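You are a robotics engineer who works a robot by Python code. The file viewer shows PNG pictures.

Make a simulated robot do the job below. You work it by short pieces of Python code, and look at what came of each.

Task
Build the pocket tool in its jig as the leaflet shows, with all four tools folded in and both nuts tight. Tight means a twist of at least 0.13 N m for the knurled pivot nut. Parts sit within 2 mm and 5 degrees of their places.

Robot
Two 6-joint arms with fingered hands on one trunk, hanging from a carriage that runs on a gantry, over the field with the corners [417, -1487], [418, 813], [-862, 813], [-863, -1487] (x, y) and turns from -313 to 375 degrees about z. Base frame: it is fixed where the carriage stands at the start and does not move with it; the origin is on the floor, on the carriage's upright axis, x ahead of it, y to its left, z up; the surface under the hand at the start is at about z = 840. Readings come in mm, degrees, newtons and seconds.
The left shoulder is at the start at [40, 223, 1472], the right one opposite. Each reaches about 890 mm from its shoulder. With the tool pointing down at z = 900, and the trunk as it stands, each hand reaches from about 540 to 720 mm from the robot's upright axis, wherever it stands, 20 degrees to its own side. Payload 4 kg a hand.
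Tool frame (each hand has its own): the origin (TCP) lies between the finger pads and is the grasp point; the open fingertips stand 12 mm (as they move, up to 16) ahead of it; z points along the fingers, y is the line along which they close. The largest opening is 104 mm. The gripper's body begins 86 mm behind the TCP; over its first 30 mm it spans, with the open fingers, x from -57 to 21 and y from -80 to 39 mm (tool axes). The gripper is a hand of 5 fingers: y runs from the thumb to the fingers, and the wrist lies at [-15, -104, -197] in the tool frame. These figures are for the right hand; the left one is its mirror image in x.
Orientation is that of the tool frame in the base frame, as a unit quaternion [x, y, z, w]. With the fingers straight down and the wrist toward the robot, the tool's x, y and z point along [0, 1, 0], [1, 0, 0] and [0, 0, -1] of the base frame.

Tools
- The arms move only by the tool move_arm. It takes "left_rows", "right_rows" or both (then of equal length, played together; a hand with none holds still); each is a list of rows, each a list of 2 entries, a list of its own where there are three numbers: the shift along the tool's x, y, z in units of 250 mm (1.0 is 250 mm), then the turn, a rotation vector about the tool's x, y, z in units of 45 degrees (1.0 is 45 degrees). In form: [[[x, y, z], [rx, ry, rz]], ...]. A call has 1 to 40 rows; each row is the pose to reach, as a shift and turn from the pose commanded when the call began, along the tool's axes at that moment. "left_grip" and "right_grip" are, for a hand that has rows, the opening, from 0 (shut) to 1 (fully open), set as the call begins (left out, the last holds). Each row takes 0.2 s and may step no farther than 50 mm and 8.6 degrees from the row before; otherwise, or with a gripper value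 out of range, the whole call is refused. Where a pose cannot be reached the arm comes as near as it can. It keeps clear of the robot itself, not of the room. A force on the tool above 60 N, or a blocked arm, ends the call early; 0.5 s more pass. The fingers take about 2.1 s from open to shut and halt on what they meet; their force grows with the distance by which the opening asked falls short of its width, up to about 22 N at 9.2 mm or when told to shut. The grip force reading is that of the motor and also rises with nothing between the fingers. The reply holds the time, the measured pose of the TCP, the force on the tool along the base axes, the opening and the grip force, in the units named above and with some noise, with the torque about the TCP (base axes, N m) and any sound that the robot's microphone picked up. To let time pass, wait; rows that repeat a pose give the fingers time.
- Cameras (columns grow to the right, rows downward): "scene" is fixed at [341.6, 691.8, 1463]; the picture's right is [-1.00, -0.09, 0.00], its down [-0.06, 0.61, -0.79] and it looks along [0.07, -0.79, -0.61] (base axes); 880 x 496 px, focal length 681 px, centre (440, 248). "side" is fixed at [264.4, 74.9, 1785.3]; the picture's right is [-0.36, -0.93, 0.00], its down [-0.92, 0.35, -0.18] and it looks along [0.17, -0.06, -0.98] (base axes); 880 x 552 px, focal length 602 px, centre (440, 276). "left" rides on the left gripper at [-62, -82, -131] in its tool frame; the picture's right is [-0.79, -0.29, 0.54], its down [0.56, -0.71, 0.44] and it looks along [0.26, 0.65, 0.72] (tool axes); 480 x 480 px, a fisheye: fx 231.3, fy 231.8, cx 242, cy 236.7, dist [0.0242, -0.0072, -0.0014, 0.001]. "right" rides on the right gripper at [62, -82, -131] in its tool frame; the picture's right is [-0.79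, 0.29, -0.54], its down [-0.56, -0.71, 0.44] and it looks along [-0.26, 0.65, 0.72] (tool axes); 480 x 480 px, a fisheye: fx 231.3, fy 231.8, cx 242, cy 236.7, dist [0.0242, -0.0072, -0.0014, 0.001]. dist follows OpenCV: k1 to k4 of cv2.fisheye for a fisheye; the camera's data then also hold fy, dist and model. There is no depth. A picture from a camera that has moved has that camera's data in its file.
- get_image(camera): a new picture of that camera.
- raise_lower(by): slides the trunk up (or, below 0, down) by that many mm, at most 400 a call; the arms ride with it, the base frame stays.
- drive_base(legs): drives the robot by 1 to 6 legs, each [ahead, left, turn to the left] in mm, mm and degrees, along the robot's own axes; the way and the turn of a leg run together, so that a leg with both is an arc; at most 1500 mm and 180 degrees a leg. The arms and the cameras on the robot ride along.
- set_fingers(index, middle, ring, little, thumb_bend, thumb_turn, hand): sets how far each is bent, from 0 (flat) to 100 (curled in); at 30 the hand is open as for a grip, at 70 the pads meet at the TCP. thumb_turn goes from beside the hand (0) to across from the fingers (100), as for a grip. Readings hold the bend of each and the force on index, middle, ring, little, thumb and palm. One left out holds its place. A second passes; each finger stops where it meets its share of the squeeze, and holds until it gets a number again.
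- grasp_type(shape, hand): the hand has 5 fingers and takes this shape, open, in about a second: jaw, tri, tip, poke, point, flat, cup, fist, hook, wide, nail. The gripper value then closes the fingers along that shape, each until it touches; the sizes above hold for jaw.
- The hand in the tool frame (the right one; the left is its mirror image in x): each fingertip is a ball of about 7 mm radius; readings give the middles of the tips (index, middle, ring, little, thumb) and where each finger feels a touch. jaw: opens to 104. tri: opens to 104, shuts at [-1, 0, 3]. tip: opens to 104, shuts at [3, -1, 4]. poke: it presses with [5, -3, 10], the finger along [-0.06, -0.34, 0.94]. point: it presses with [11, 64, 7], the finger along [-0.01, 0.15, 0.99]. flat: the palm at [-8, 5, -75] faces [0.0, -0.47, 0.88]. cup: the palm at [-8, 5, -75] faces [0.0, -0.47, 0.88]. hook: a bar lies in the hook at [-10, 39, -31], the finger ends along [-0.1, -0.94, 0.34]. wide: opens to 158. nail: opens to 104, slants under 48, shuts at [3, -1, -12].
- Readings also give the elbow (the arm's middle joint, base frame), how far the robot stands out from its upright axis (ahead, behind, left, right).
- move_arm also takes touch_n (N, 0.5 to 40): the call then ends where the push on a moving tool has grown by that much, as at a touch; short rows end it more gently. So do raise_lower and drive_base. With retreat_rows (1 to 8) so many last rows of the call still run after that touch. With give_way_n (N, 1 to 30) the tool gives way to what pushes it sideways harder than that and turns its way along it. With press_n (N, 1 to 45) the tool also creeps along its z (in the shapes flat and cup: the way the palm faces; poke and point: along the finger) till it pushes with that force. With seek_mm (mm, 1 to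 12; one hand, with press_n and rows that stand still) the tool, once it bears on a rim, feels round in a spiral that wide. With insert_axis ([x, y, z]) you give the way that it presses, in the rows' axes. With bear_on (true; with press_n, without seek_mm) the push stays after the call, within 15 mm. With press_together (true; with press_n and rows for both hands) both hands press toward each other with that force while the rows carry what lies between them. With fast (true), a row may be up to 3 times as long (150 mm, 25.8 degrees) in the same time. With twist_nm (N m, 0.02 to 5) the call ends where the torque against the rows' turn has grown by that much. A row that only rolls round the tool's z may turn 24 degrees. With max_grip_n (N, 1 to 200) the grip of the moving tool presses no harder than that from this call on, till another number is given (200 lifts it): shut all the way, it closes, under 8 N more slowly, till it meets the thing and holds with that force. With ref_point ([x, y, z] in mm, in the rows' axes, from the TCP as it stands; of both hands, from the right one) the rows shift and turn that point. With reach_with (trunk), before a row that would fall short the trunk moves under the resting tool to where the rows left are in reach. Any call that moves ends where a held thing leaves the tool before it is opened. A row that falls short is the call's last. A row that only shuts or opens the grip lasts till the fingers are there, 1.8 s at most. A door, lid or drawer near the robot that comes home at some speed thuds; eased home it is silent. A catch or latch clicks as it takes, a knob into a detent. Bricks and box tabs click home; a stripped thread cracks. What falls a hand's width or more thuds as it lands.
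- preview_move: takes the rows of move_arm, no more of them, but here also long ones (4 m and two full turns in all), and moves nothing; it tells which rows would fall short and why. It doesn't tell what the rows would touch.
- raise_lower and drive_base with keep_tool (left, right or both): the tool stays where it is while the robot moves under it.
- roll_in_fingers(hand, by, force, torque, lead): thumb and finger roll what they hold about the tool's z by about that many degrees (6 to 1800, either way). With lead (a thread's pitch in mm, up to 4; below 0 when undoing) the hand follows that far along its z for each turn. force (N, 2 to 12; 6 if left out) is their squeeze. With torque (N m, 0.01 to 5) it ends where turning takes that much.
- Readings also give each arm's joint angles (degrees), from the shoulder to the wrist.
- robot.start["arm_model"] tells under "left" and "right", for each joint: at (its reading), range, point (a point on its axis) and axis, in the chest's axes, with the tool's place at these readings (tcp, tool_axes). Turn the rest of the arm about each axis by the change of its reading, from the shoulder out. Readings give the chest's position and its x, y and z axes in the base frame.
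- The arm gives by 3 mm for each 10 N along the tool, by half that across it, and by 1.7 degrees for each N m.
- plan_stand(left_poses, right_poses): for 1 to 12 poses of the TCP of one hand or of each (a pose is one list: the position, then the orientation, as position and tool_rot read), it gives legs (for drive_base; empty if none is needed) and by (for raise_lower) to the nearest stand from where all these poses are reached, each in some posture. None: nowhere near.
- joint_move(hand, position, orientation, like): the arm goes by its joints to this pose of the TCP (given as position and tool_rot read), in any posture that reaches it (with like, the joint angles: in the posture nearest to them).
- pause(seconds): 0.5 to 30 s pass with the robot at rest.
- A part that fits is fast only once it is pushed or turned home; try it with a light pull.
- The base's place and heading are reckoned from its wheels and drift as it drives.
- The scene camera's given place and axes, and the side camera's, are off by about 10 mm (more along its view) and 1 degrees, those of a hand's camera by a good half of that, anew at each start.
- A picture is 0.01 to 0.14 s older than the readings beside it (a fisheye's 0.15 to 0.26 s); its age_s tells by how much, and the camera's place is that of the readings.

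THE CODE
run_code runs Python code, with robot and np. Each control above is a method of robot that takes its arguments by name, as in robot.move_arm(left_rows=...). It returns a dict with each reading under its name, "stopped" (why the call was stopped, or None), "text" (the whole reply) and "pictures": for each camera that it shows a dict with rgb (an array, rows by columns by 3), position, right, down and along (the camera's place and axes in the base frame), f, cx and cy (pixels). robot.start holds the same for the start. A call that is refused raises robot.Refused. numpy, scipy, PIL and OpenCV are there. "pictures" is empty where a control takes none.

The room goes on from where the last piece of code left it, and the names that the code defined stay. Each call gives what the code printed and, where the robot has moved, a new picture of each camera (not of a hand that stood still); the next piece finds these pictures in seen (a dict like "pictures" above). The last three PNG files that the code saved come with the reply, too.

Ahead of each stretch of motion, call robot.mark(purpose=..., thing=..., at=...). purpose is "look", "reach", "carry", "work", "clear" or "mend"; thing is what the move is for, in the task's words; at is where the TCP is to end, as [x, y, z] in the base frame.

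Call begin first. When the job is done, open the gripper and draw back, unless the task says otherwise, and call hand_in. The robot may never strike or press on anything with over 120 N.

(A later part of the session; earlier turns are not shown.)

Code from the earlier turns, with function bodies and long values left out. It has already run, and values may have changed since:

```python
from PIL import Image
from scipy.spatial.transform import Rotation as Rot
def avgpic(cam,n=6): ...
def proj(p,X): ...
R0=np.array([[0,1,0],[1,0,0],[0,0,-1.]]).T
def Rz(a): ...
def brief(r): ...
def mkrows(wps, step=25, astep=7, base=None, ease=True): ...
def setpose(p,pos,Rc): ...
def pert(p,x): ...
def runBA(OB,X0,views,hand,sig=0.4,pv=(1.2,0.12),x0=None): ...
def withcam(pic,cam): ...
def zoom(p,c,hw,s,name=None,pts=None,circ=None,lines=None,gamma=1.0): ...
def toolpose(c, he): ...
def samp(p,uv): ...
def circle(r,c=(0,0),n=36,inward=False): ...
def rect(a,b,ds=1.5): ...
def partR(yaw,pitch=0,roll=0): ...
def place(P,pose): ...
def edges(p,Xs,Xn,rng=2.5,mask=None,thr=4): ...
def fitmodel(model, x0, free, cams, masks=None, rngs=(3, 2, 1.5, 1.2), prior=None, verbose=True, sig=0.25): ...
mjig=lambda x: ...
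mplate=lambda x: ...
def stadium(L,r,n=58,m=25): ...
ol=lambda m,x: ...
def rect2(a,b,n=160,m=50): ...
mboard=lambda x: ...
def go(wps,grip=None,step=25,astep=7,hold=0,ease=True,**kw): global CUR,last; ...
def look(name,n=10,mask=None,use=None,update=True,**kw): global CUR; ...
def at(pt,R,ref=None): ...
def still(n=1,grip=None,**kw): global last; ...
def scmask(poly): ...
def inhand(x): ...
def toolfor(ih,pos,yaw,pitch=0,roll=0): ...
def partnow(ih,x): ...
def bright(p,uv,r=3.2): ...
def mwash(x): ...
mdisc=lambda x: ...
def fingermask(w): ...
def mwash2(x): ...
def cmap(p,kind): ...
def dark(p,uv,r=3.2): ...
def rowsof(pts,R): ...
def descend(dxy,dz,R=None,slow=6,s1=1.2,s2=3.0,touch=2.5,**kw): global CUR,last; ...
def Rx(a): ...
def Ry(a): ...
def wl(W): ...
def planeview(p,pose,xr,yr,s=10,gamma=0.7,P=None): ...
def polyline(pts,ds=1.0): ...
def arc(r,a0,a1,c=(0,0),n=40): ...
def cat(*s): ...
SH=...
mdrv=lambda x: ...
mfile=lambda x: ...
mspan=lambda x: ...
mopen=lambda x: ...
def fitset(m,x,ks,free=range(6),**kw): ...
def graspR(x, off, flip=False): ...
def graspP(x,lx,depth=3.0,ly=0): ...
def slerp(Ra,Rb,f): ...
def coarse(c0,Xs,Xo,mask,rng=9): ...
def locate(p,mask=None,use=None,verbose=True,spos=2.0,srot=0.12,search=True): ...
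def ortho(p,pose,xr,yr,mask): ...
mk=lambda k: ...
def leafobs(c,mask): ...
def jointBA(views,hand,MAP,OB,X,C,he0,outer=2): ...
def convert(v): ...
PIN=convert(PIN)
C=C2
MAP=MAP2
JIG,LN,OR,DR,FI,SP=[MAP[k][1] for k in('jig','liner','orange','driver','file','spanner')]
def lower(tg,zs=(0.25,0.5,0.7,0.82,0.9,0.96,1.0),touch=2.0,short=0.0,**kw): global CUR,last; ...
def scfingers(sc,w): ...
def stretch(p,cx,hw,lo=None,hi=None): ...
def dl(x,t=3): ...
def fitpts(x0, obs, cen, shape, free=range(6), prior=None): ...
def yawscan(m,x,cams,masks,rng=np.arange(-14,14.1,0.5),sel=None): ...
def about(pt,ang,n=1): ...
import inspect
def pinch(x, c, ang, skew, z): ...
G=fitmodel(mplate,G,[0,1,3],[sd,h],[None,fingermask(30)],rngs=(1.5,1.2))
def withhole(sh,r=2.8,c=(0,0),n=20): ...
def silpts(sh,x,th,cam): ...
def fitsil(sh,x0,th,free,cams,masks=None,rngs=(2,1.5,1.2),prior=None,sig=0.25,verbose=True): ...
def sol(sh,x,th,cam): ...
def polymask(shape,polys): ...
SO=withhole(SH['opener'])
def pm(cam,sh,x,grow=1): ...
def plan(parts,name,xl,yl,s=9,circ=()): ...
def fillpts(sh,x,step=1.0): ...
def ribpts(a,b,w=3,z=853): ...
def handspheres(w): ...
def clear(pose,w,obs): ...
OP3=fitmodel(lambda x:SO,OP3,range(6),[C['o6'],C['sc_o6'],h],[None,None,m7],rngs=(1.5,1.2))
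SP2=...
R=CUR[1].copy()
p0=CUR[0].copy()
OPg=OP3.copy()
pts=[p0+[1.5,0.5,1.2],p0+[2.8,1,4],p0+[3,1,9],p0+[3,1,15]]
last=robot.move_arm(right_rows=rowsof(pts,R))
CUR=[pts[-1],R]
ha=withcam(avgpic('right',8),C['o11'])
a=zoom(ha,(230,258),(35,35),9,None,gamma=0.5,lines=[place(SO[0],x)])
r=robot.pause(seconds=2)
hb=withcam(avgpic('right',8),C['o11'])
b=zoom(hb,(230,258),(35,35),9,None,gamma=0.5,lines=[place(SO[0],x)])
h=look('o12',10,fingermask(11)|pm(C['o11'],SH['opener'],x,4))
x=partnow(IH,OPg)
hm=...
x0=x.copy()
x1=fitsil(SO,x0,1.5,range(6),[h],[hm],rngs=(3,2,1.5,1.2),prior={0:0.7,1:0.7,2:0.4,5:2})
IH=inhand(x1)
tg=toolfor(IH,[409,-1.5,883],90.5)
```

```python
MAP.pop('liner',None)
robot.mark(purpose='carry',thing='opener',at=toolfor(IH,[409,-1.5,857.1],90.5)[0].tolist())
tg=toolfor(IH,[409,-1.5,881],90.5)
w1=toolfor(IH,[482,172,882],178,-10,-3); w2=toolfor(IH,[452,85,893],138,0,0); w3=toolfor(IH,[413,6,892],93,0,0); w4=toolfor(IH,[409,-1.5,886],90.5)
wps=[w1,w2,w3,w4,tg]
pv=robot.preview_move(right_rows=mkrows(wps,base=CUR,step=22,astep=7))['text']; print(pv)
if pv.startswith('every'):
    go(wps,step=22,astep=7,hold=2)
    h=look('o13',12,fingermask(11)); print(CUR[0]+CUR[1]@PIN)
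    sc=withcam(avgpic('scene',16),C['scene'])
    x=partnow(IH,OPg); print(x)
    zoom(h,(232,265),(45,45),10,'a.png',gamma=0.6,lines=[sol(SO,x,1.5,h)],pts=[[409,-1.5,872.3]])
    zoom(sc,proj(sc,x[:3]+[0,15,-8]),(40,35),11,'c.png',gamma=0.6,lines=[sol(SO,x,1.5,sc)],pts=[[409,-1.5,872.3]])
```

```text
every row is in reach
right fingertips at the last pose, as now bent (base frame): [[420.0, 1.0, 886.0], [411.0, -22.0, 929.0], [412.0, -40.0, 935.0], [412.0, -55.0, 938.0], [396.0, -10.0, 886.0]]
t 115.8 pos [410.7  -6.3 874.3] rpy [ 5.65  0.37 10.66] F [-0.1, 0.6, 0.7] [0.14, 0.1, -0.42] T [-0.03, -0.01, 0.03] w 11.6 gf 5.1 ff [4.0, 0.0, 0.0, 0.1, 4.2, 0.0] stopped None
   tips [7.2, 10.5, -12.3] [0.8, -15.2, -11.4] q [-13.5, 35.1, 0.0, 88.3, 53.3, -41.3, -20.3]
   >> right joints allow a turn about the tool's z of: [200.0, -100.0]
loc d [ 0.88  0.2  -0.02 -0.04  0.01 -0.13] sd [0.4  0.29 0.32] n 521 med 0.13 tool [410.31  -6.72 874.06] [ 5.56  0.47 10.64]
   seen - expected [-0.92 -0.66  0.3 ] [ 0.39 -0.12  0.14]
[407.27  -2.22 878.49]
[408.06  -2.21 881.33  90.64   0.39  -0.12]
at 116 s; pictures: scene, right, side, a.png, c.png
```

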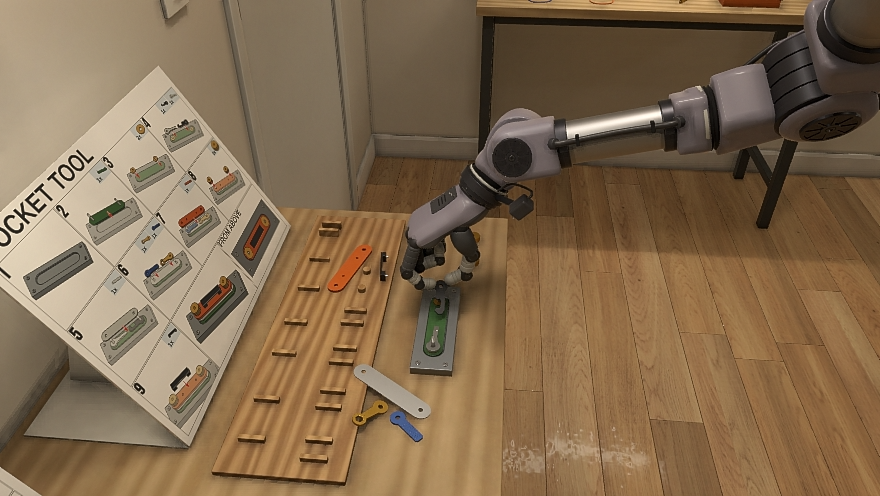

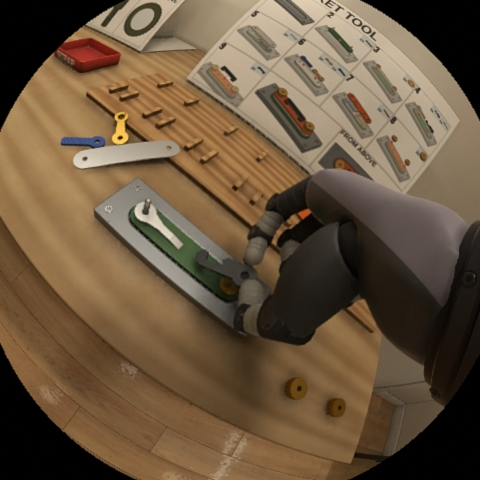

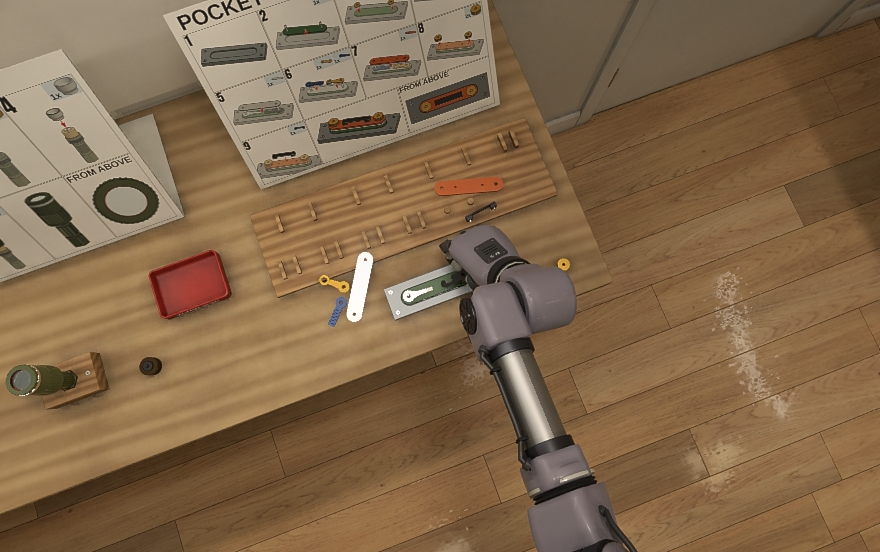

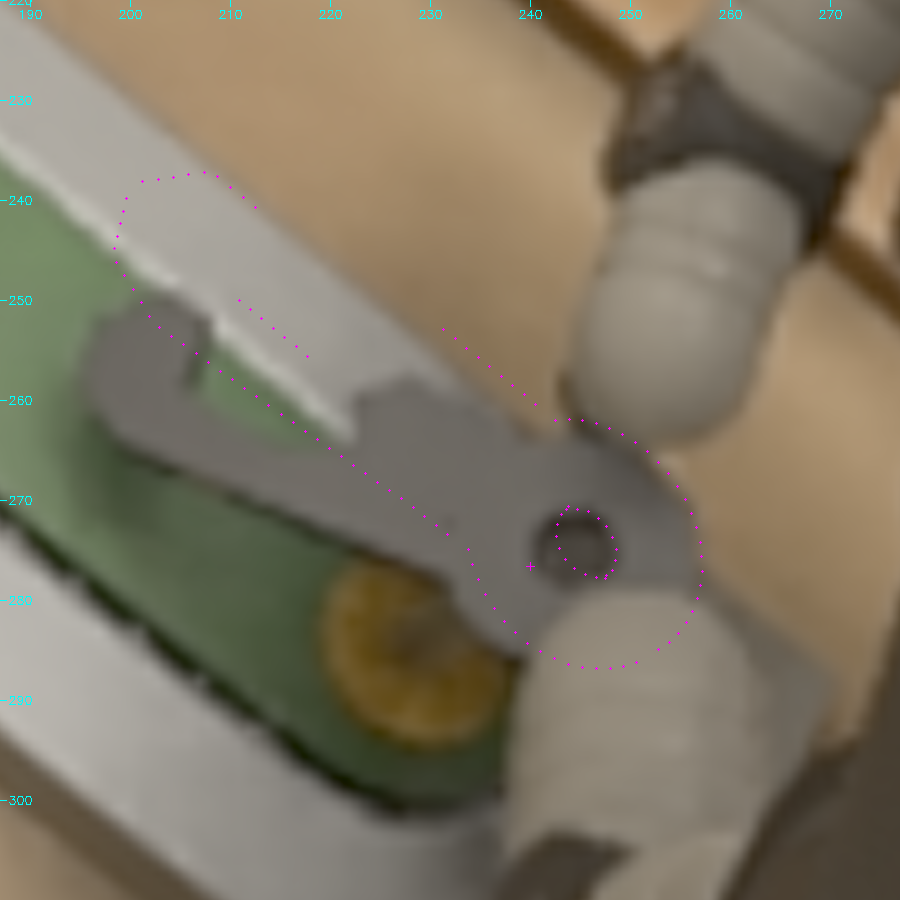

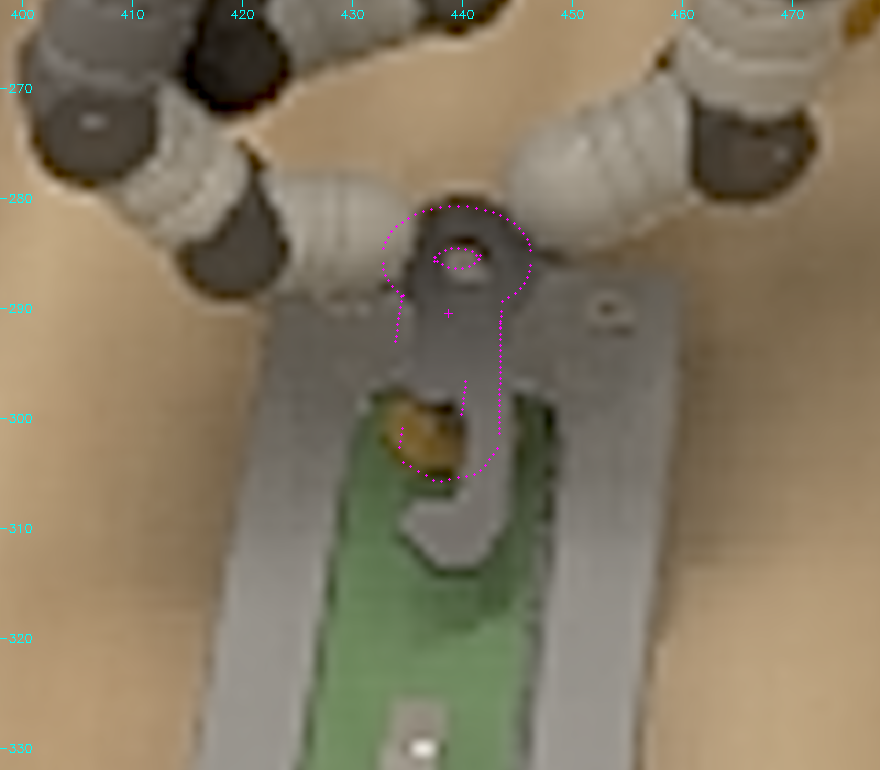

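```python
sd=withcam(avgpic('side',16),C['side'])
hm=polymask((480,480),[[(242,262),(242,246),(248,225),(280,225),(280,264),(256,266)],[(238,290),(241,282),(248,277),(258,277),(267,285),(267,320),(236,320)]])
sm=polymask((496,880),[[(415,275),(435,277),(436,283),(434,291),(415,291)],[(444,272),(465,265),(465,287),(449,288),(444,281)]])
x0=x.copy(); x0[3:6]=[97,-24,5]
x1=fitsil(SO,x0,1.5,range(6),[h,sc],[hm,sm],rngs=(4,3,2,1.5,1.2),prior={0:1,1:1,2:0.7})
zoom(h,(228,268),(36,36),12,'a.png',gamma=0.6,lines=[sol(SO,x1,1.5,h)],pts=[[409,-1.5,872.3]])
zoom(sc,(440,298),(25,22),18,'b.png',gamma=0.6,lines=[sol(SO,x1,1.5,sc)],pts=[[409,-1.5,872.3]])
zoom(sd,(445,283),(35,22),13,'c.png',gamma=0.6,lines=[sol(SO,x1,1.5,sd)],pts=[[409,-1.5,872.3]])
print(place(np.array([[38,0]]),x1))
```

```text
sil [406.79  -1.31 881.28  89.72 -23.61  -9.98] sd [0.13 0.14 0.2  0.36 0.59 1.55] [(97, 0.28), (97, 0.27)]
[[406.97  33.51 866.06]]
at 116 s; pictures: a.png, b.png, c.png
```

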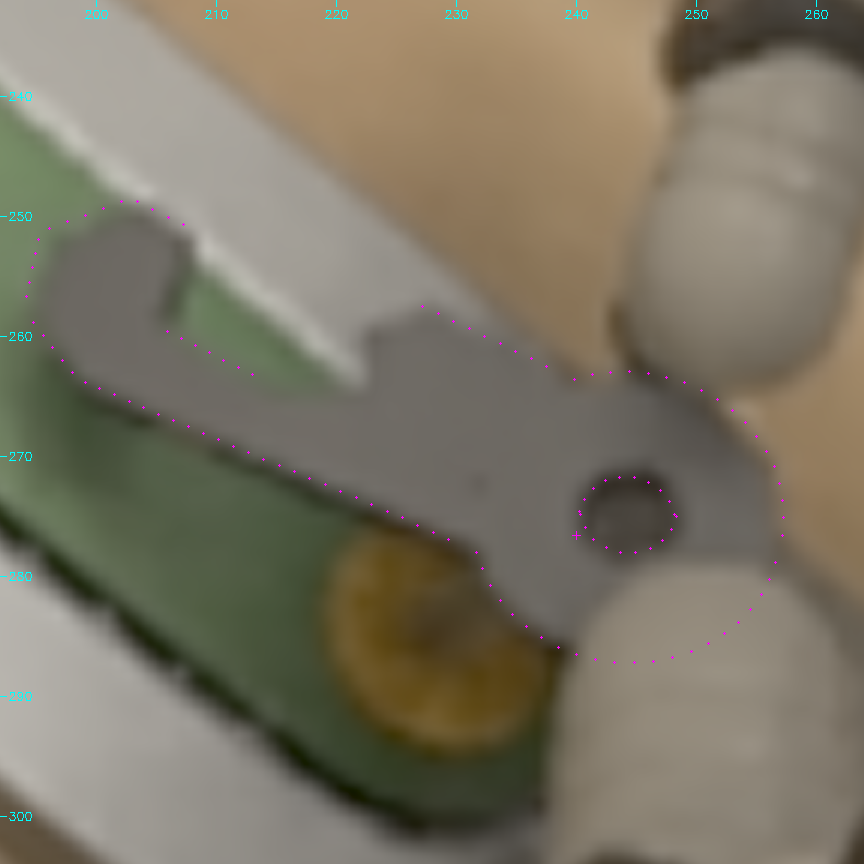

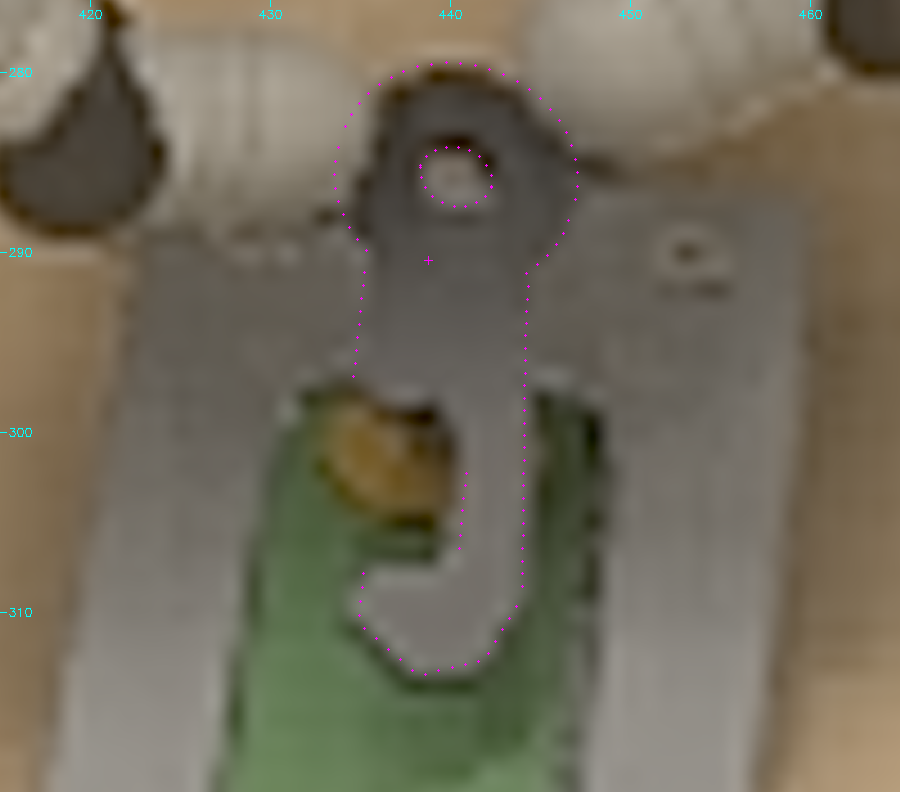

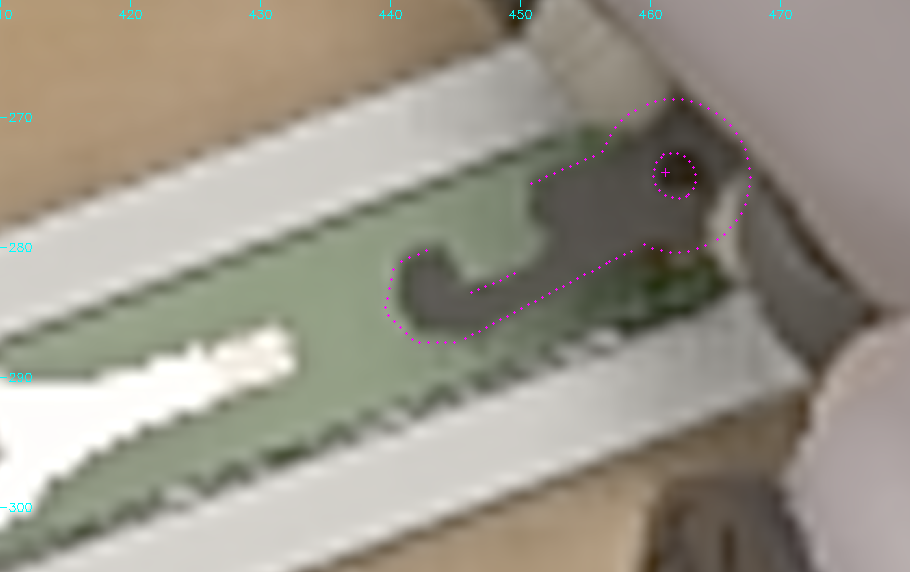

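```python
IH=inhand(x1); print(IH[0])
mh=fingermask(11)|pm(h,SH['opener'],x1,2); ms=sm|pm(sc,SH['opener'],x1,1)|scfingers(sc,11)
G1=fitmodel(mplate,G,[0,1,3],[h,sc],[mh,ms],rngs=(1.5,1.2))
print(place(np.array([[44,0],[-44,0]]),G1))
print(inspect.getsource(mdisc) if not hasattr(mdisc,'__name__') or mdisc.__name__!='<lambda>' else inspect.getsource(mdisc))
W=np.array([409.3,-1.8,854.1,0,0,0,8.0])
mo=polymask((480,480),[[(219,274),(232,277),(240,286),(250,300),(255,265),(219,265)]])
W=fitmodel(mdisc,W,[0,1,6],[cmap(h,'brass')],[mo|hm],rngs=(2,1.5,1.2))
zoom(h,(228,282),(22,22),18,'a.png',gamma=0.6,lines=[ol(mdisc,W),ol(mplate,G1)],pts=[[W[0],W[1],z] for z in (854.1,860,866,872.3)])
zoom(sc,(440,298),(25,22),18,'b.png',gamma=0.6,lines=[ol(mdisc,W),ol(mplate,G1)],pts=[[W[0],W[1],z] for z in (854.1,860,866,872.3)])
```

```text
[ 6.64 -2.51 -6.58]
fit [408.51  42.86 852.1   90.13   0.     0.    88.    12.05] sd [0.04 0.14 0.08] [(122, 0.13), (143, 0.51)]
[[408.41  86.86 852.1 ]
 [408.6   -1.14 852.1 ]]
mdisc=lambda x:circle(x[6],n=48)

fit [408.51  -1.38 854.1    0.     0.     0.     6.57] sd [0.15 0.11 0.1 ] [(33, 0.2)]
at 116 s; pictures: a.png, b.png
```

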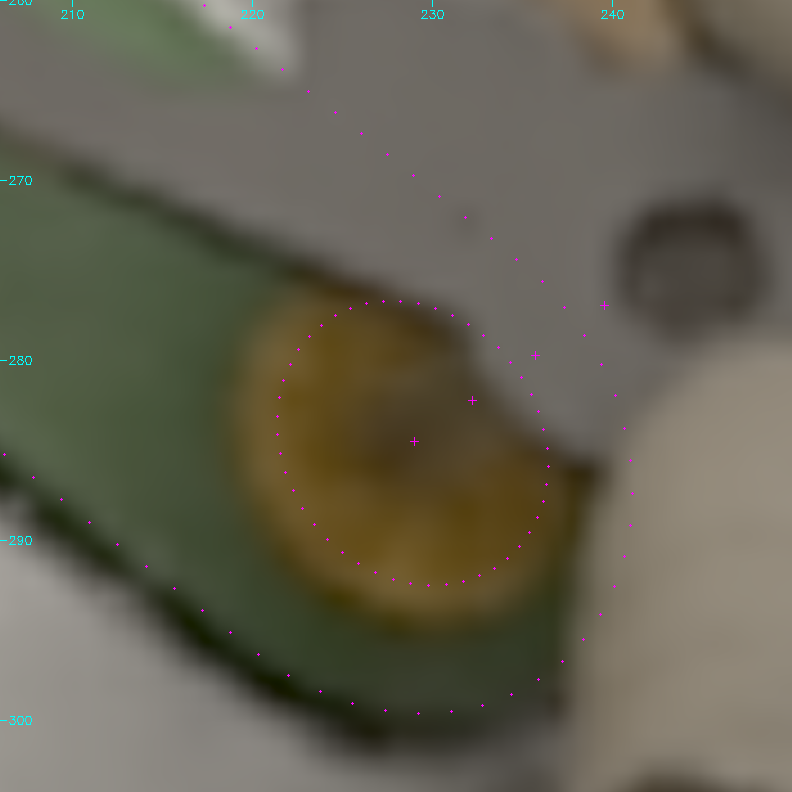

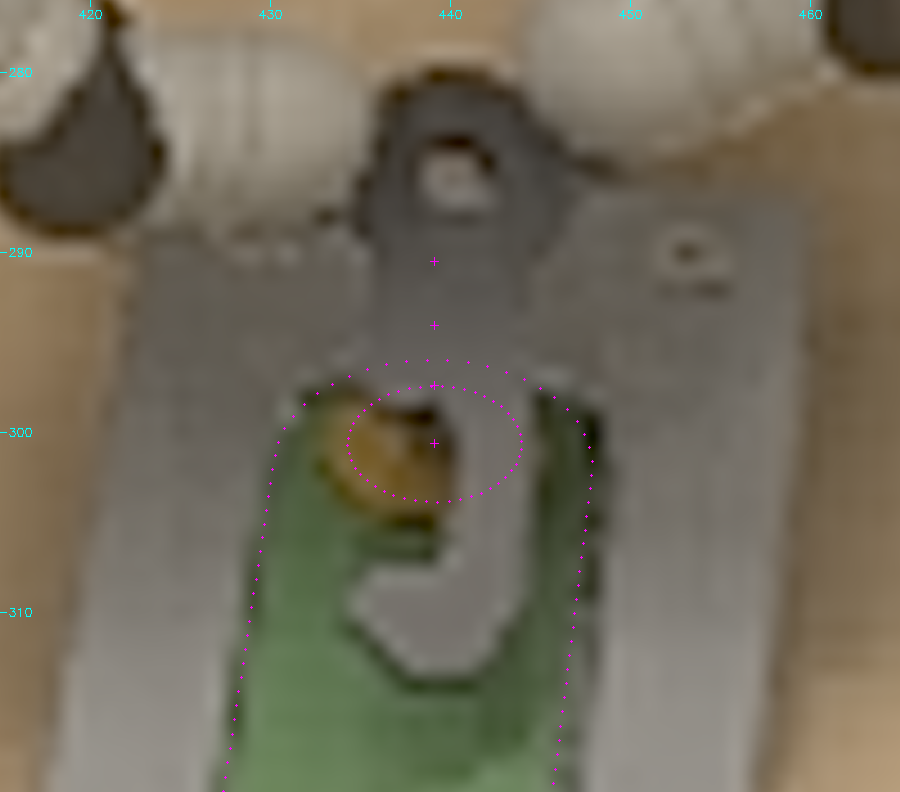

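```python
PR=np.array([408.8,-1.3,872.3])
R=CUR[1].copy(); p0=CUR[0].copy()
pts=[p0+[1.7,0.6,-1.8],p0+[1.7,0.6,-3.5],p0+[1.7,0.6,-3.5],p0+[1.7,0.6,-3.5]]
last=robot.move_arm(right_rows=rowsof(pts,R)); brief(last); CUR=[pts[-1],R]
h=look('o14',12,fingermask(11)); sc=withcam(avgpic('scene',16),C['scene'])
x=partnow(IH,x1); print(x)
sm=polymask((496,880),[[(413,277),(433,279),(435,285),(433,293),(413,293)],[(443,274),(465,267),(465,289),(448,290),(443,283)]])
x1=fitsil(SO,x,1.5,range(6),[h,sc],[hm,sm],rngs=(3,2,1.5,1.2),prior={0:1,1:1,2:0.7})
print('mid',x1[:3]-1.5*partR(*x1[3:6])[:,2])
zoom(h,(235,275),(25,25),16,'a.png',gamma=0.6,lines=[sol(SO,x1,1.5,h)],pts=[[PR[0],PR[1],z] for z in (854.1,872.3)])
zoom(sc,(440,298),(25,22),18,'b.png',gamma=0.6,lines=[sol(SO,x1,1.5,sc)],pts=[[PR[0],PR[1],z] for z in (854.1,872.3)])
```

```text
t 116.8 pos [411.6  -6.5 871.3] rpy [ 5.57  0.29 10.74] F [-0.5, -0.4, 1.1] [0.29, 0.2, 0.51] T [-0.03, 0.0, -0.03] w 11.6 gf 4.9 ff [4.1, 0.1, 0.0, 0.0, 4.1, 0.0] stopped None
   tips [7.2, 10.5, -12.3] [0.8, -15.2, -11.4] q [-12.6, 34.5, 0.0, 87.2, 53.3, -41.4, -21.2]
   >> right joints allow a turn about the tool's z of: [200.0, -90.0]
loc d [ 0.07  0.38  0.26 -0.01  0.   -0.01] sd [0.39 0.27 0.31] n 522 med 0.12 tool [412.76  -7.04 870.68] [ 5.46  0.54 10.75]
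   seen - expected [ 0.75 -0.92  0.12] [-0.11  0.05  0.11]
[409.24  -1.62 877.89  89.85 -23.72  -9.93]
sil [409.44  -1.95 878.04  89.83 -20.29 -13.63] sd [0.15 0.13 0.23 0.37 0.59 1.91] [(94, 0.21), (98, 0.29)]
mid [409.79  -2.46 876.67]
at 117 s; pictures: scene, right, side, a.png, b.png
```

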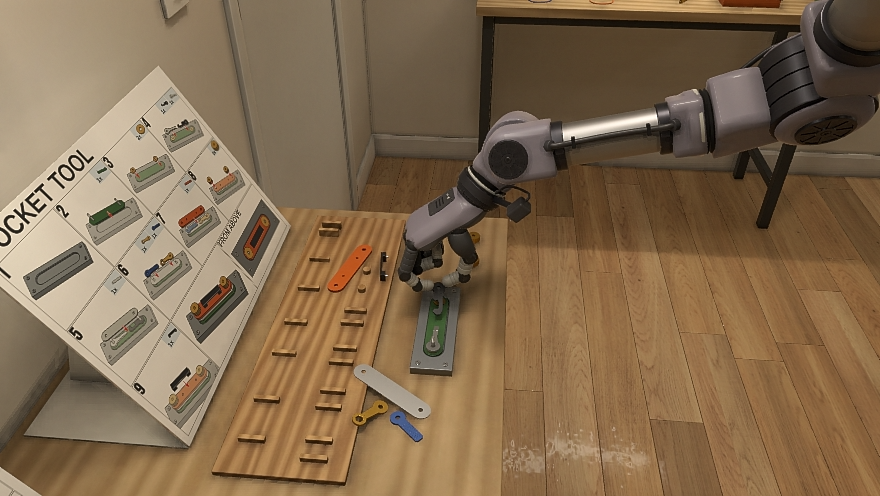

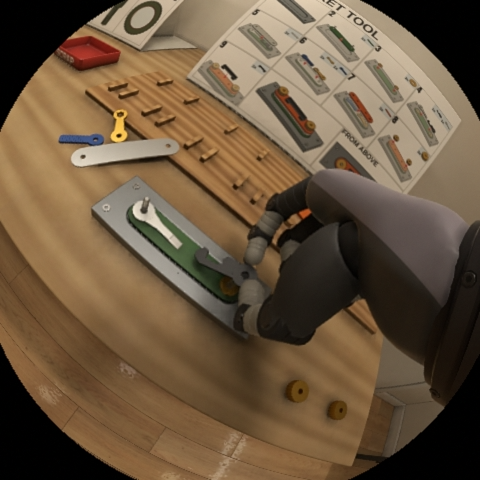

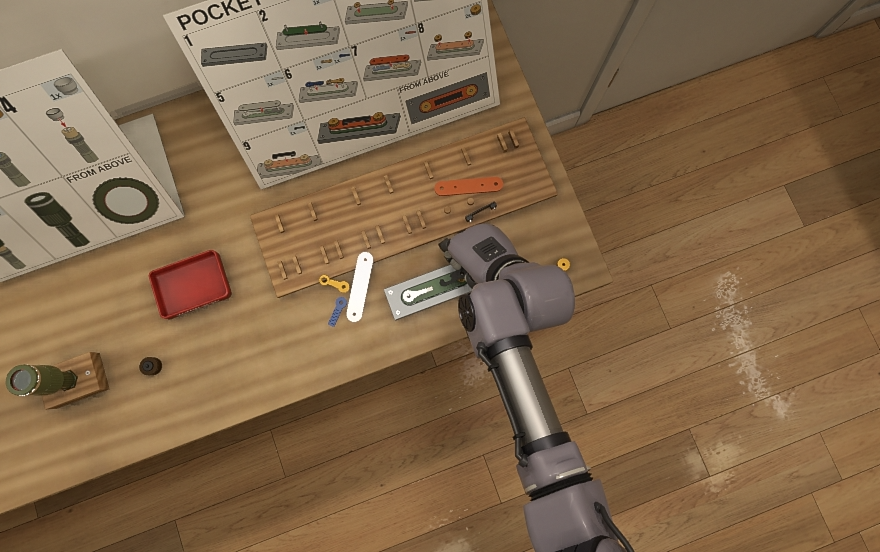

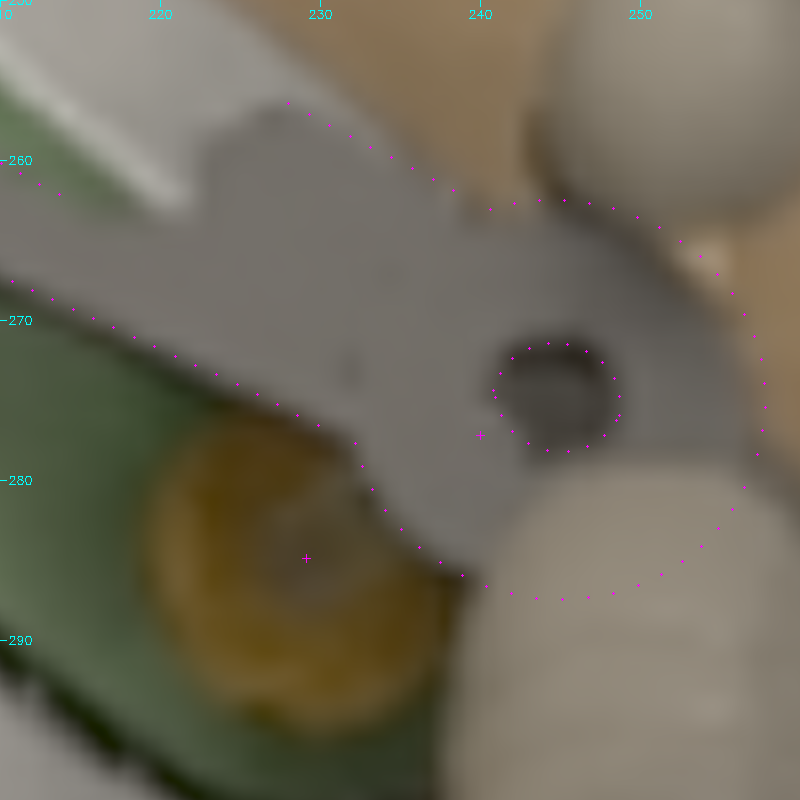

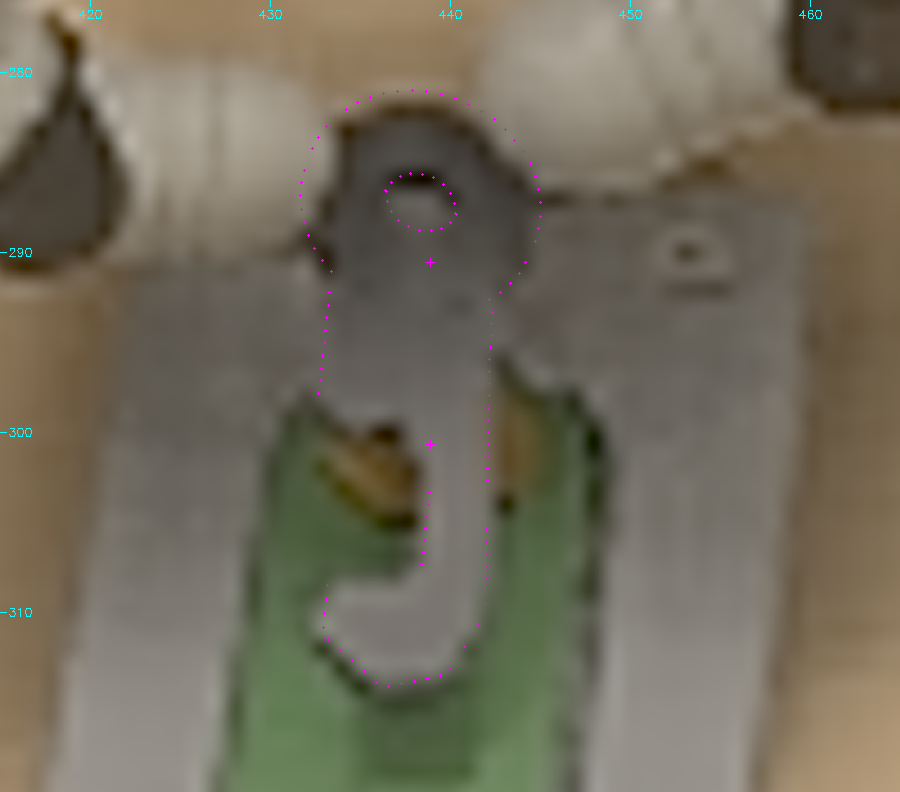

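```python
IH=inhand(x1)
R=CUR[1].copy(); p0=CUR[0].copy()
pts=[p0+[-0.8,1.2,-0.6]]*3
last=robot.move_arm(right_rows=rowsof(pts,R)); brief(last); CUR=[pts[-1],R]
def meas_op(name):
    global h,sc,x1
    h=look(name,12,fingermask(11)); sc=withcam(avgpic('scene',16),C['scene'])
    x=partnow(IH,x1); u=proj(sc,x[:3])-[438.3,287]
    sm=polymask((496,880),[np.round(np.array(p)+u).astype(int) for p in [[(413,277),(433,279),(435,285),(433,293),(413,293)],[(443,274),(465,267),(465,289),(448,290),(443,283)]]])
    x1=fitsil(SO,x,1.5,range(6),[h,sc],[hm,sm],rngs=(4,3,2,1.5,1.2),prior={0:1,1:1,2:0.7})
    print('mid',x1[:3]-1.5*partR(*x1[3:6])[:,2])
    zoom(h,(228,268),(36,36),12,'a.png',gamma=0.6,lines=[sol(SO,x1,1.5,h)],pts=[[PR[0],PR[1],z] for z in (854.1,872.3)])
    zoom(sc,(440,300),(25,22),18,'b.png',gamma=0.6,lines=[sol(SO,x1,1.5,sc)],pts=[[PR[0],PR[1],z] for z in (854.1,872.3)])
meas_op('o15')
```

```text
t 117.5 pos [410.7  -4.4 868.8] rpy [ 5.58  0.45 10.75] F [-0.4, -1.2, -0.1] [-0.21, 0.27, -0.31] T [-0.03, 0.05, 0.0] w 10.9 gf 4.9 ff [3.5, 0.1, 0.1, 0.1, 3.8, 0.0] stopped None
   tips [7.2, 10.5, -12.3] [0.5, -15.3, -13.1] q [-12.8, 34.4, 0.0, 87.3, 53.1, -41.3, -21.2]
   >> right joints allow a turn about the tool's z of: [200.0, -90.0]
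loc d [ 0.1   0.55  1.09  0.01 -0.01  0.11] sd [0.39 0.27 0.32] n 515 med 0.11 tool [411.31  -5.92 869.37] [ 5.49  0.55 10.78]
   seen - expected [-0.65 -0.08 -0.71] [0.03 0.01 0.03]
sil [408.73  -0.68 876.05  91.41 -20.24  -6.59] sd [0.13 0.13 0.2  0.34 0.54 1.37] [(98, 0.24), (103, 0.26)]
mid [408.91  -1.2  874.65]
at 118 s; pictures: scene, side, a.png, b.png
```

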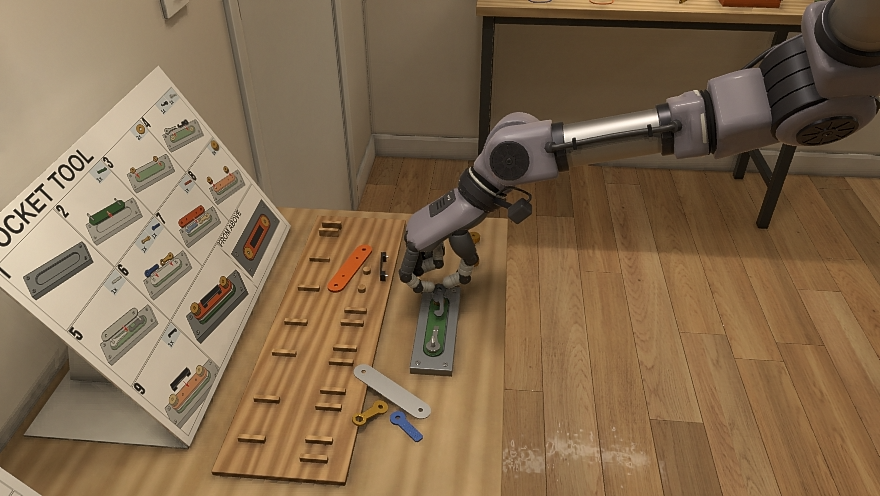

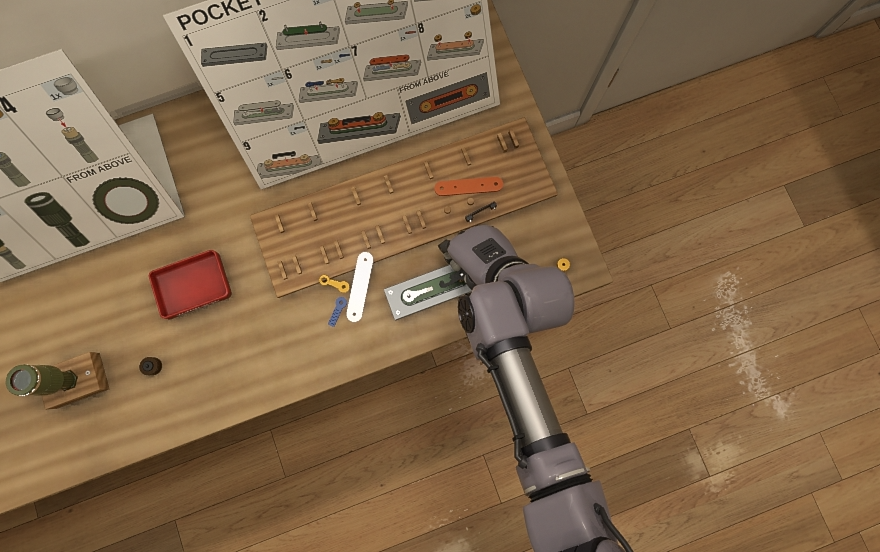

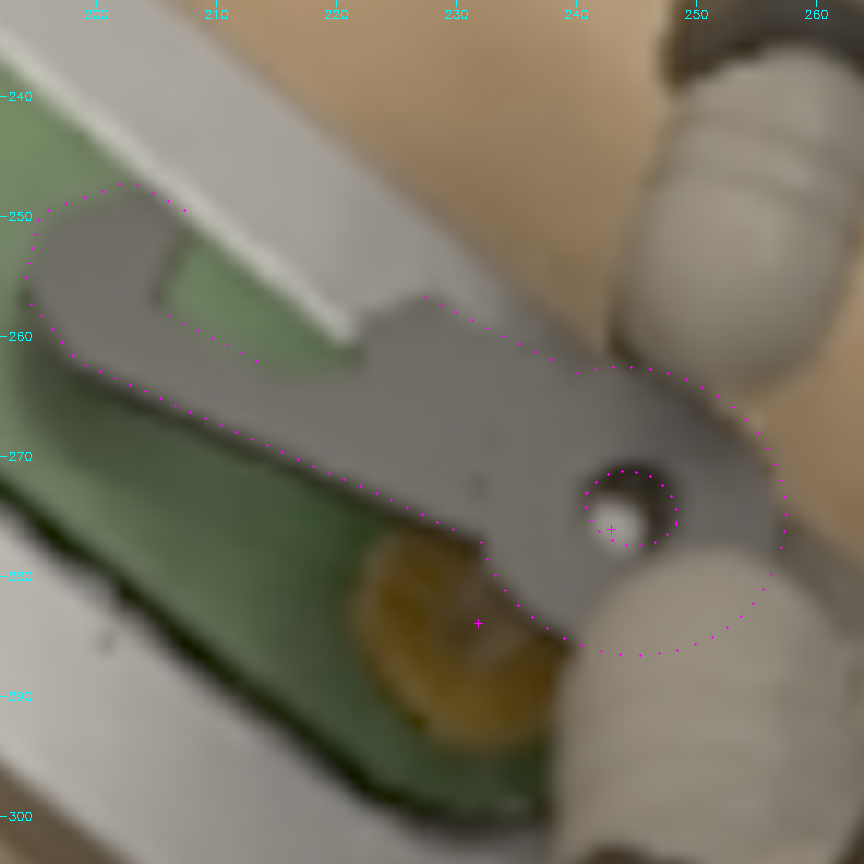

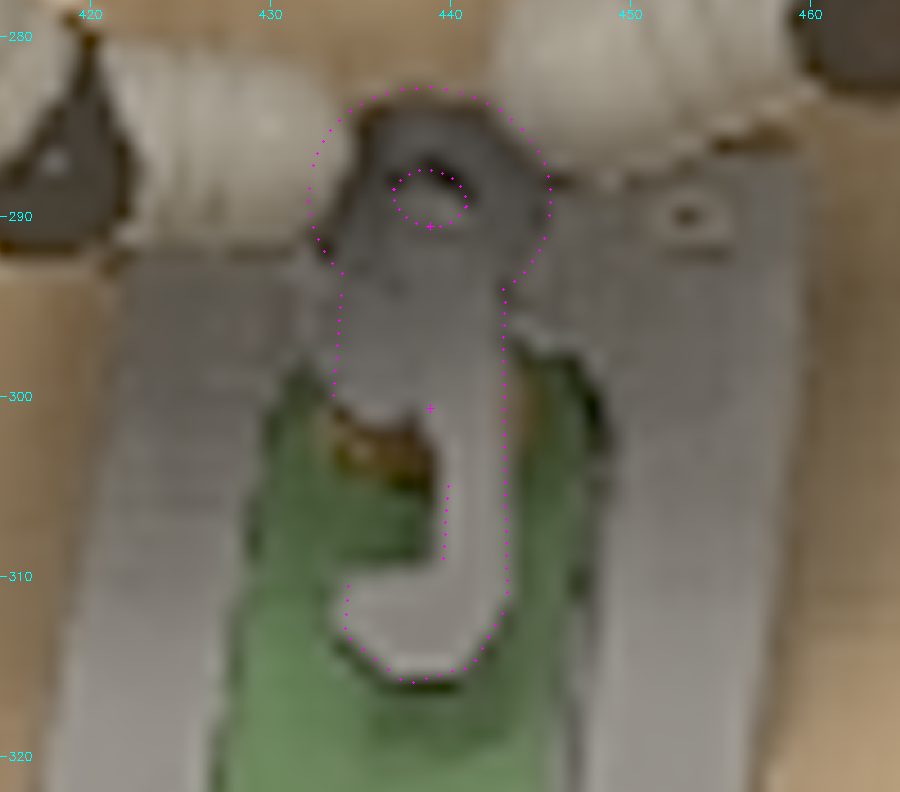

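```python
IH=inhand(x1)
R=CUR[1].copy(); p0=CUR[0].copy()
pts=[p0+[0,0,-z] for z in (1.2,2.4,3.6,4.8,6.3,8,8)]
last=robot.move_arm(right_rows=rowsof(pts,R),touch_n=3.5); brief(last); CUR=[pts[-1],R]
x1[4]=-12; x1[5]=-4; x1[2]-=8; IH=inhand(x1)
meas_op('o16')
```

```text
t 119.1 pos [410.5  -5.5 863.3] rpy [ 5.58  0.45 10.75] F [-1.1, -0.2, 1.1]  T [-0.02, 0.01, 0.0] w 10.9 gf 5.0 ff [3.2, 0.0, 0.1, 0.0, 3.9, 0.1] stopped None
   tips [7.2, 10.5, -12.3] [0.5, -15.3, -13.1] q [-11.9, 33.6, 0.0, 85.4, 53.6, -41.0, -23.0]
   >> right joints allow a turn about the tool's z of: [190.0, -80.0]
loc d [ 0.45 -0.11 -0.45 -0.03 -0.04  0.06] sd [0.38 0.25 0.31] n 508 med 0.12 tool [411.63  -6.53 862.61] [ 5.52  0.59 10.76]
   seen - expected [ 0.33 -0.61  1.24] [ 0.02  0.05 -0.02]
sil [409.52  -2.13 868.68  94.12  -5.52  -5.38] sd [0.12 0.11 0.16 0.3  0.44 1.19] [(91, 0.28), (97, 0.26)]
mid [409.67  -2.26 867.19]
at 119 s; pictures: scene, right, side, a.png, b.png
```

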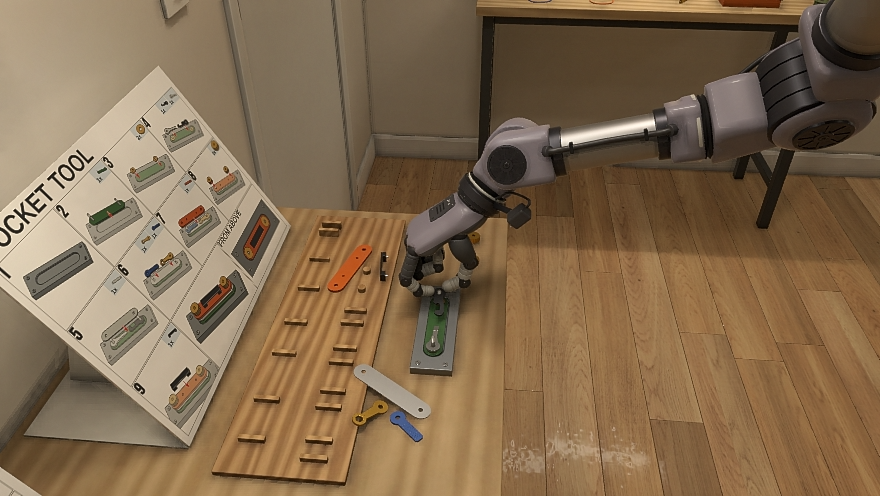

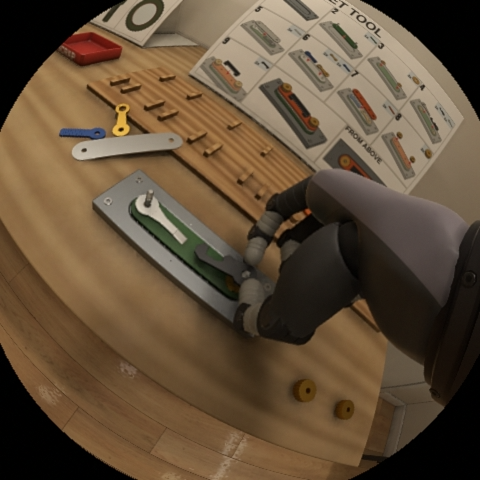

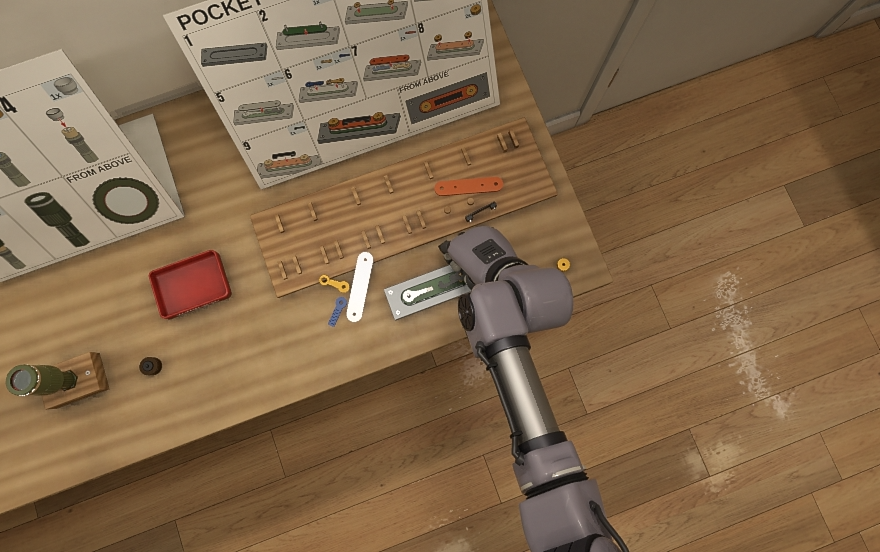

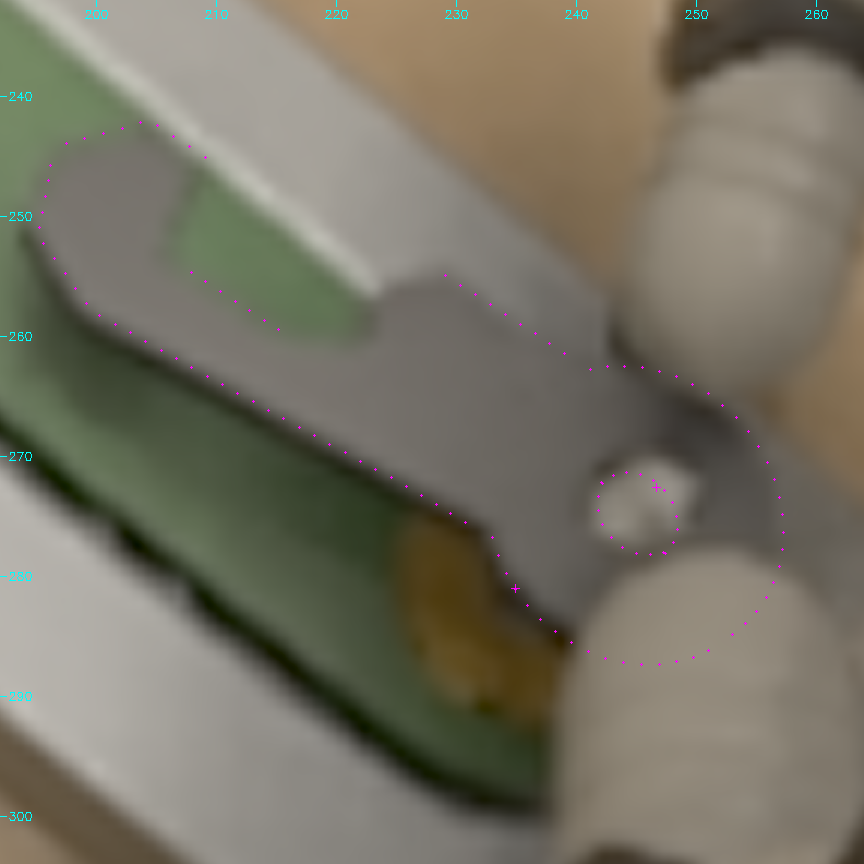

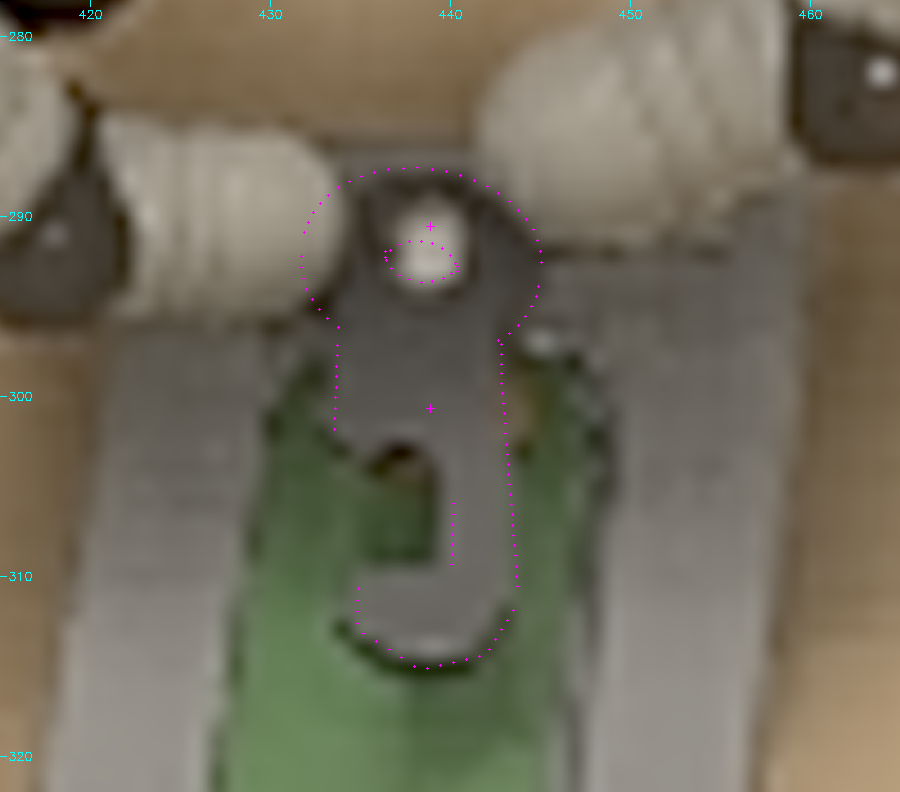

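```python
IH=inhand(x1)
p0=CUR[0].copy(); R0_=CUR[1].copy(); c=np.array([409.2,-1.8,x1[2]])
wps=[]
for z,f in [(2,0.2),(4.5,0.45),(7,0.7),(9,0.9),(10.5,1),(11.6,1),(12.4,1),(12.4,1)]:
    Q=Rz(-3.0*f); wps.append((c+Q@(p0-c)+[-0.3*f,0.3*f,-z],Q@R0_))
rows=[[(CUR[1].T@(p-CUR[0])/250).tolist(),(np.degrees(Rot.from_matrix(CUR[1].T@R).as_rotvec())/45).tolist()] for p,R in wps]
last=robot.move_arm(right_rows=rows,touch_n=4); brief(last); CUR=[wps[-1][0],wps[-1][1]]
meas_op('o17')
```

```text
t 120.1 pos [410.9  -5.5 860.2] rpy [5.65 0.41 9.85] F [-1.8, -0.2, -0.6]  T [0.02, 0.01, -0.05] w 10.9 gf 5.3 ff [3.3, 0.0, 0.0, 0.0, 3.9, 0.1] stopped stopped in row 3 (right hand): the force on the tool changed by as much as was asked; the commanded pose now lies on the row's line, as far along as the tool got
   tips [7.2, 10.5, -12.3] [0.5, -15.3, -13.1] q [-12.0, 33.2, 0.0, 85.4, 52.7, -40.5, -21.8]
   >> right joints allow a turn about the tool's z of: [190.0, -90.0]
   >> stopped in row 3 (right hand): the force on the tool changed by as much as was asked; the commanded pose now lies on the row's line, as far along as the tool got
loc d [ 1.22 -1.3   1.58 -0.05  0.05 -0.01] sd [0.37 0.26 0.3 ] n 506 med 0.12 tool [411.96  -6.69 860.94] [5.48 0.51 9.8 ]
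   seen - expected [ 0.87 -0.34 10.74] [-0.02 -0.09  2.03]
sil [410.35  -1.67 867.42  93.83  -0.05   1.99] sd [0.12 0.11 0.16 0.3  0.4  0.9 ] [(93, 0.19), (93, 0.18)]
mid [410.3   -1.68 865.92]
at 120 s; pictures: scene, side, a.png, b.png
```

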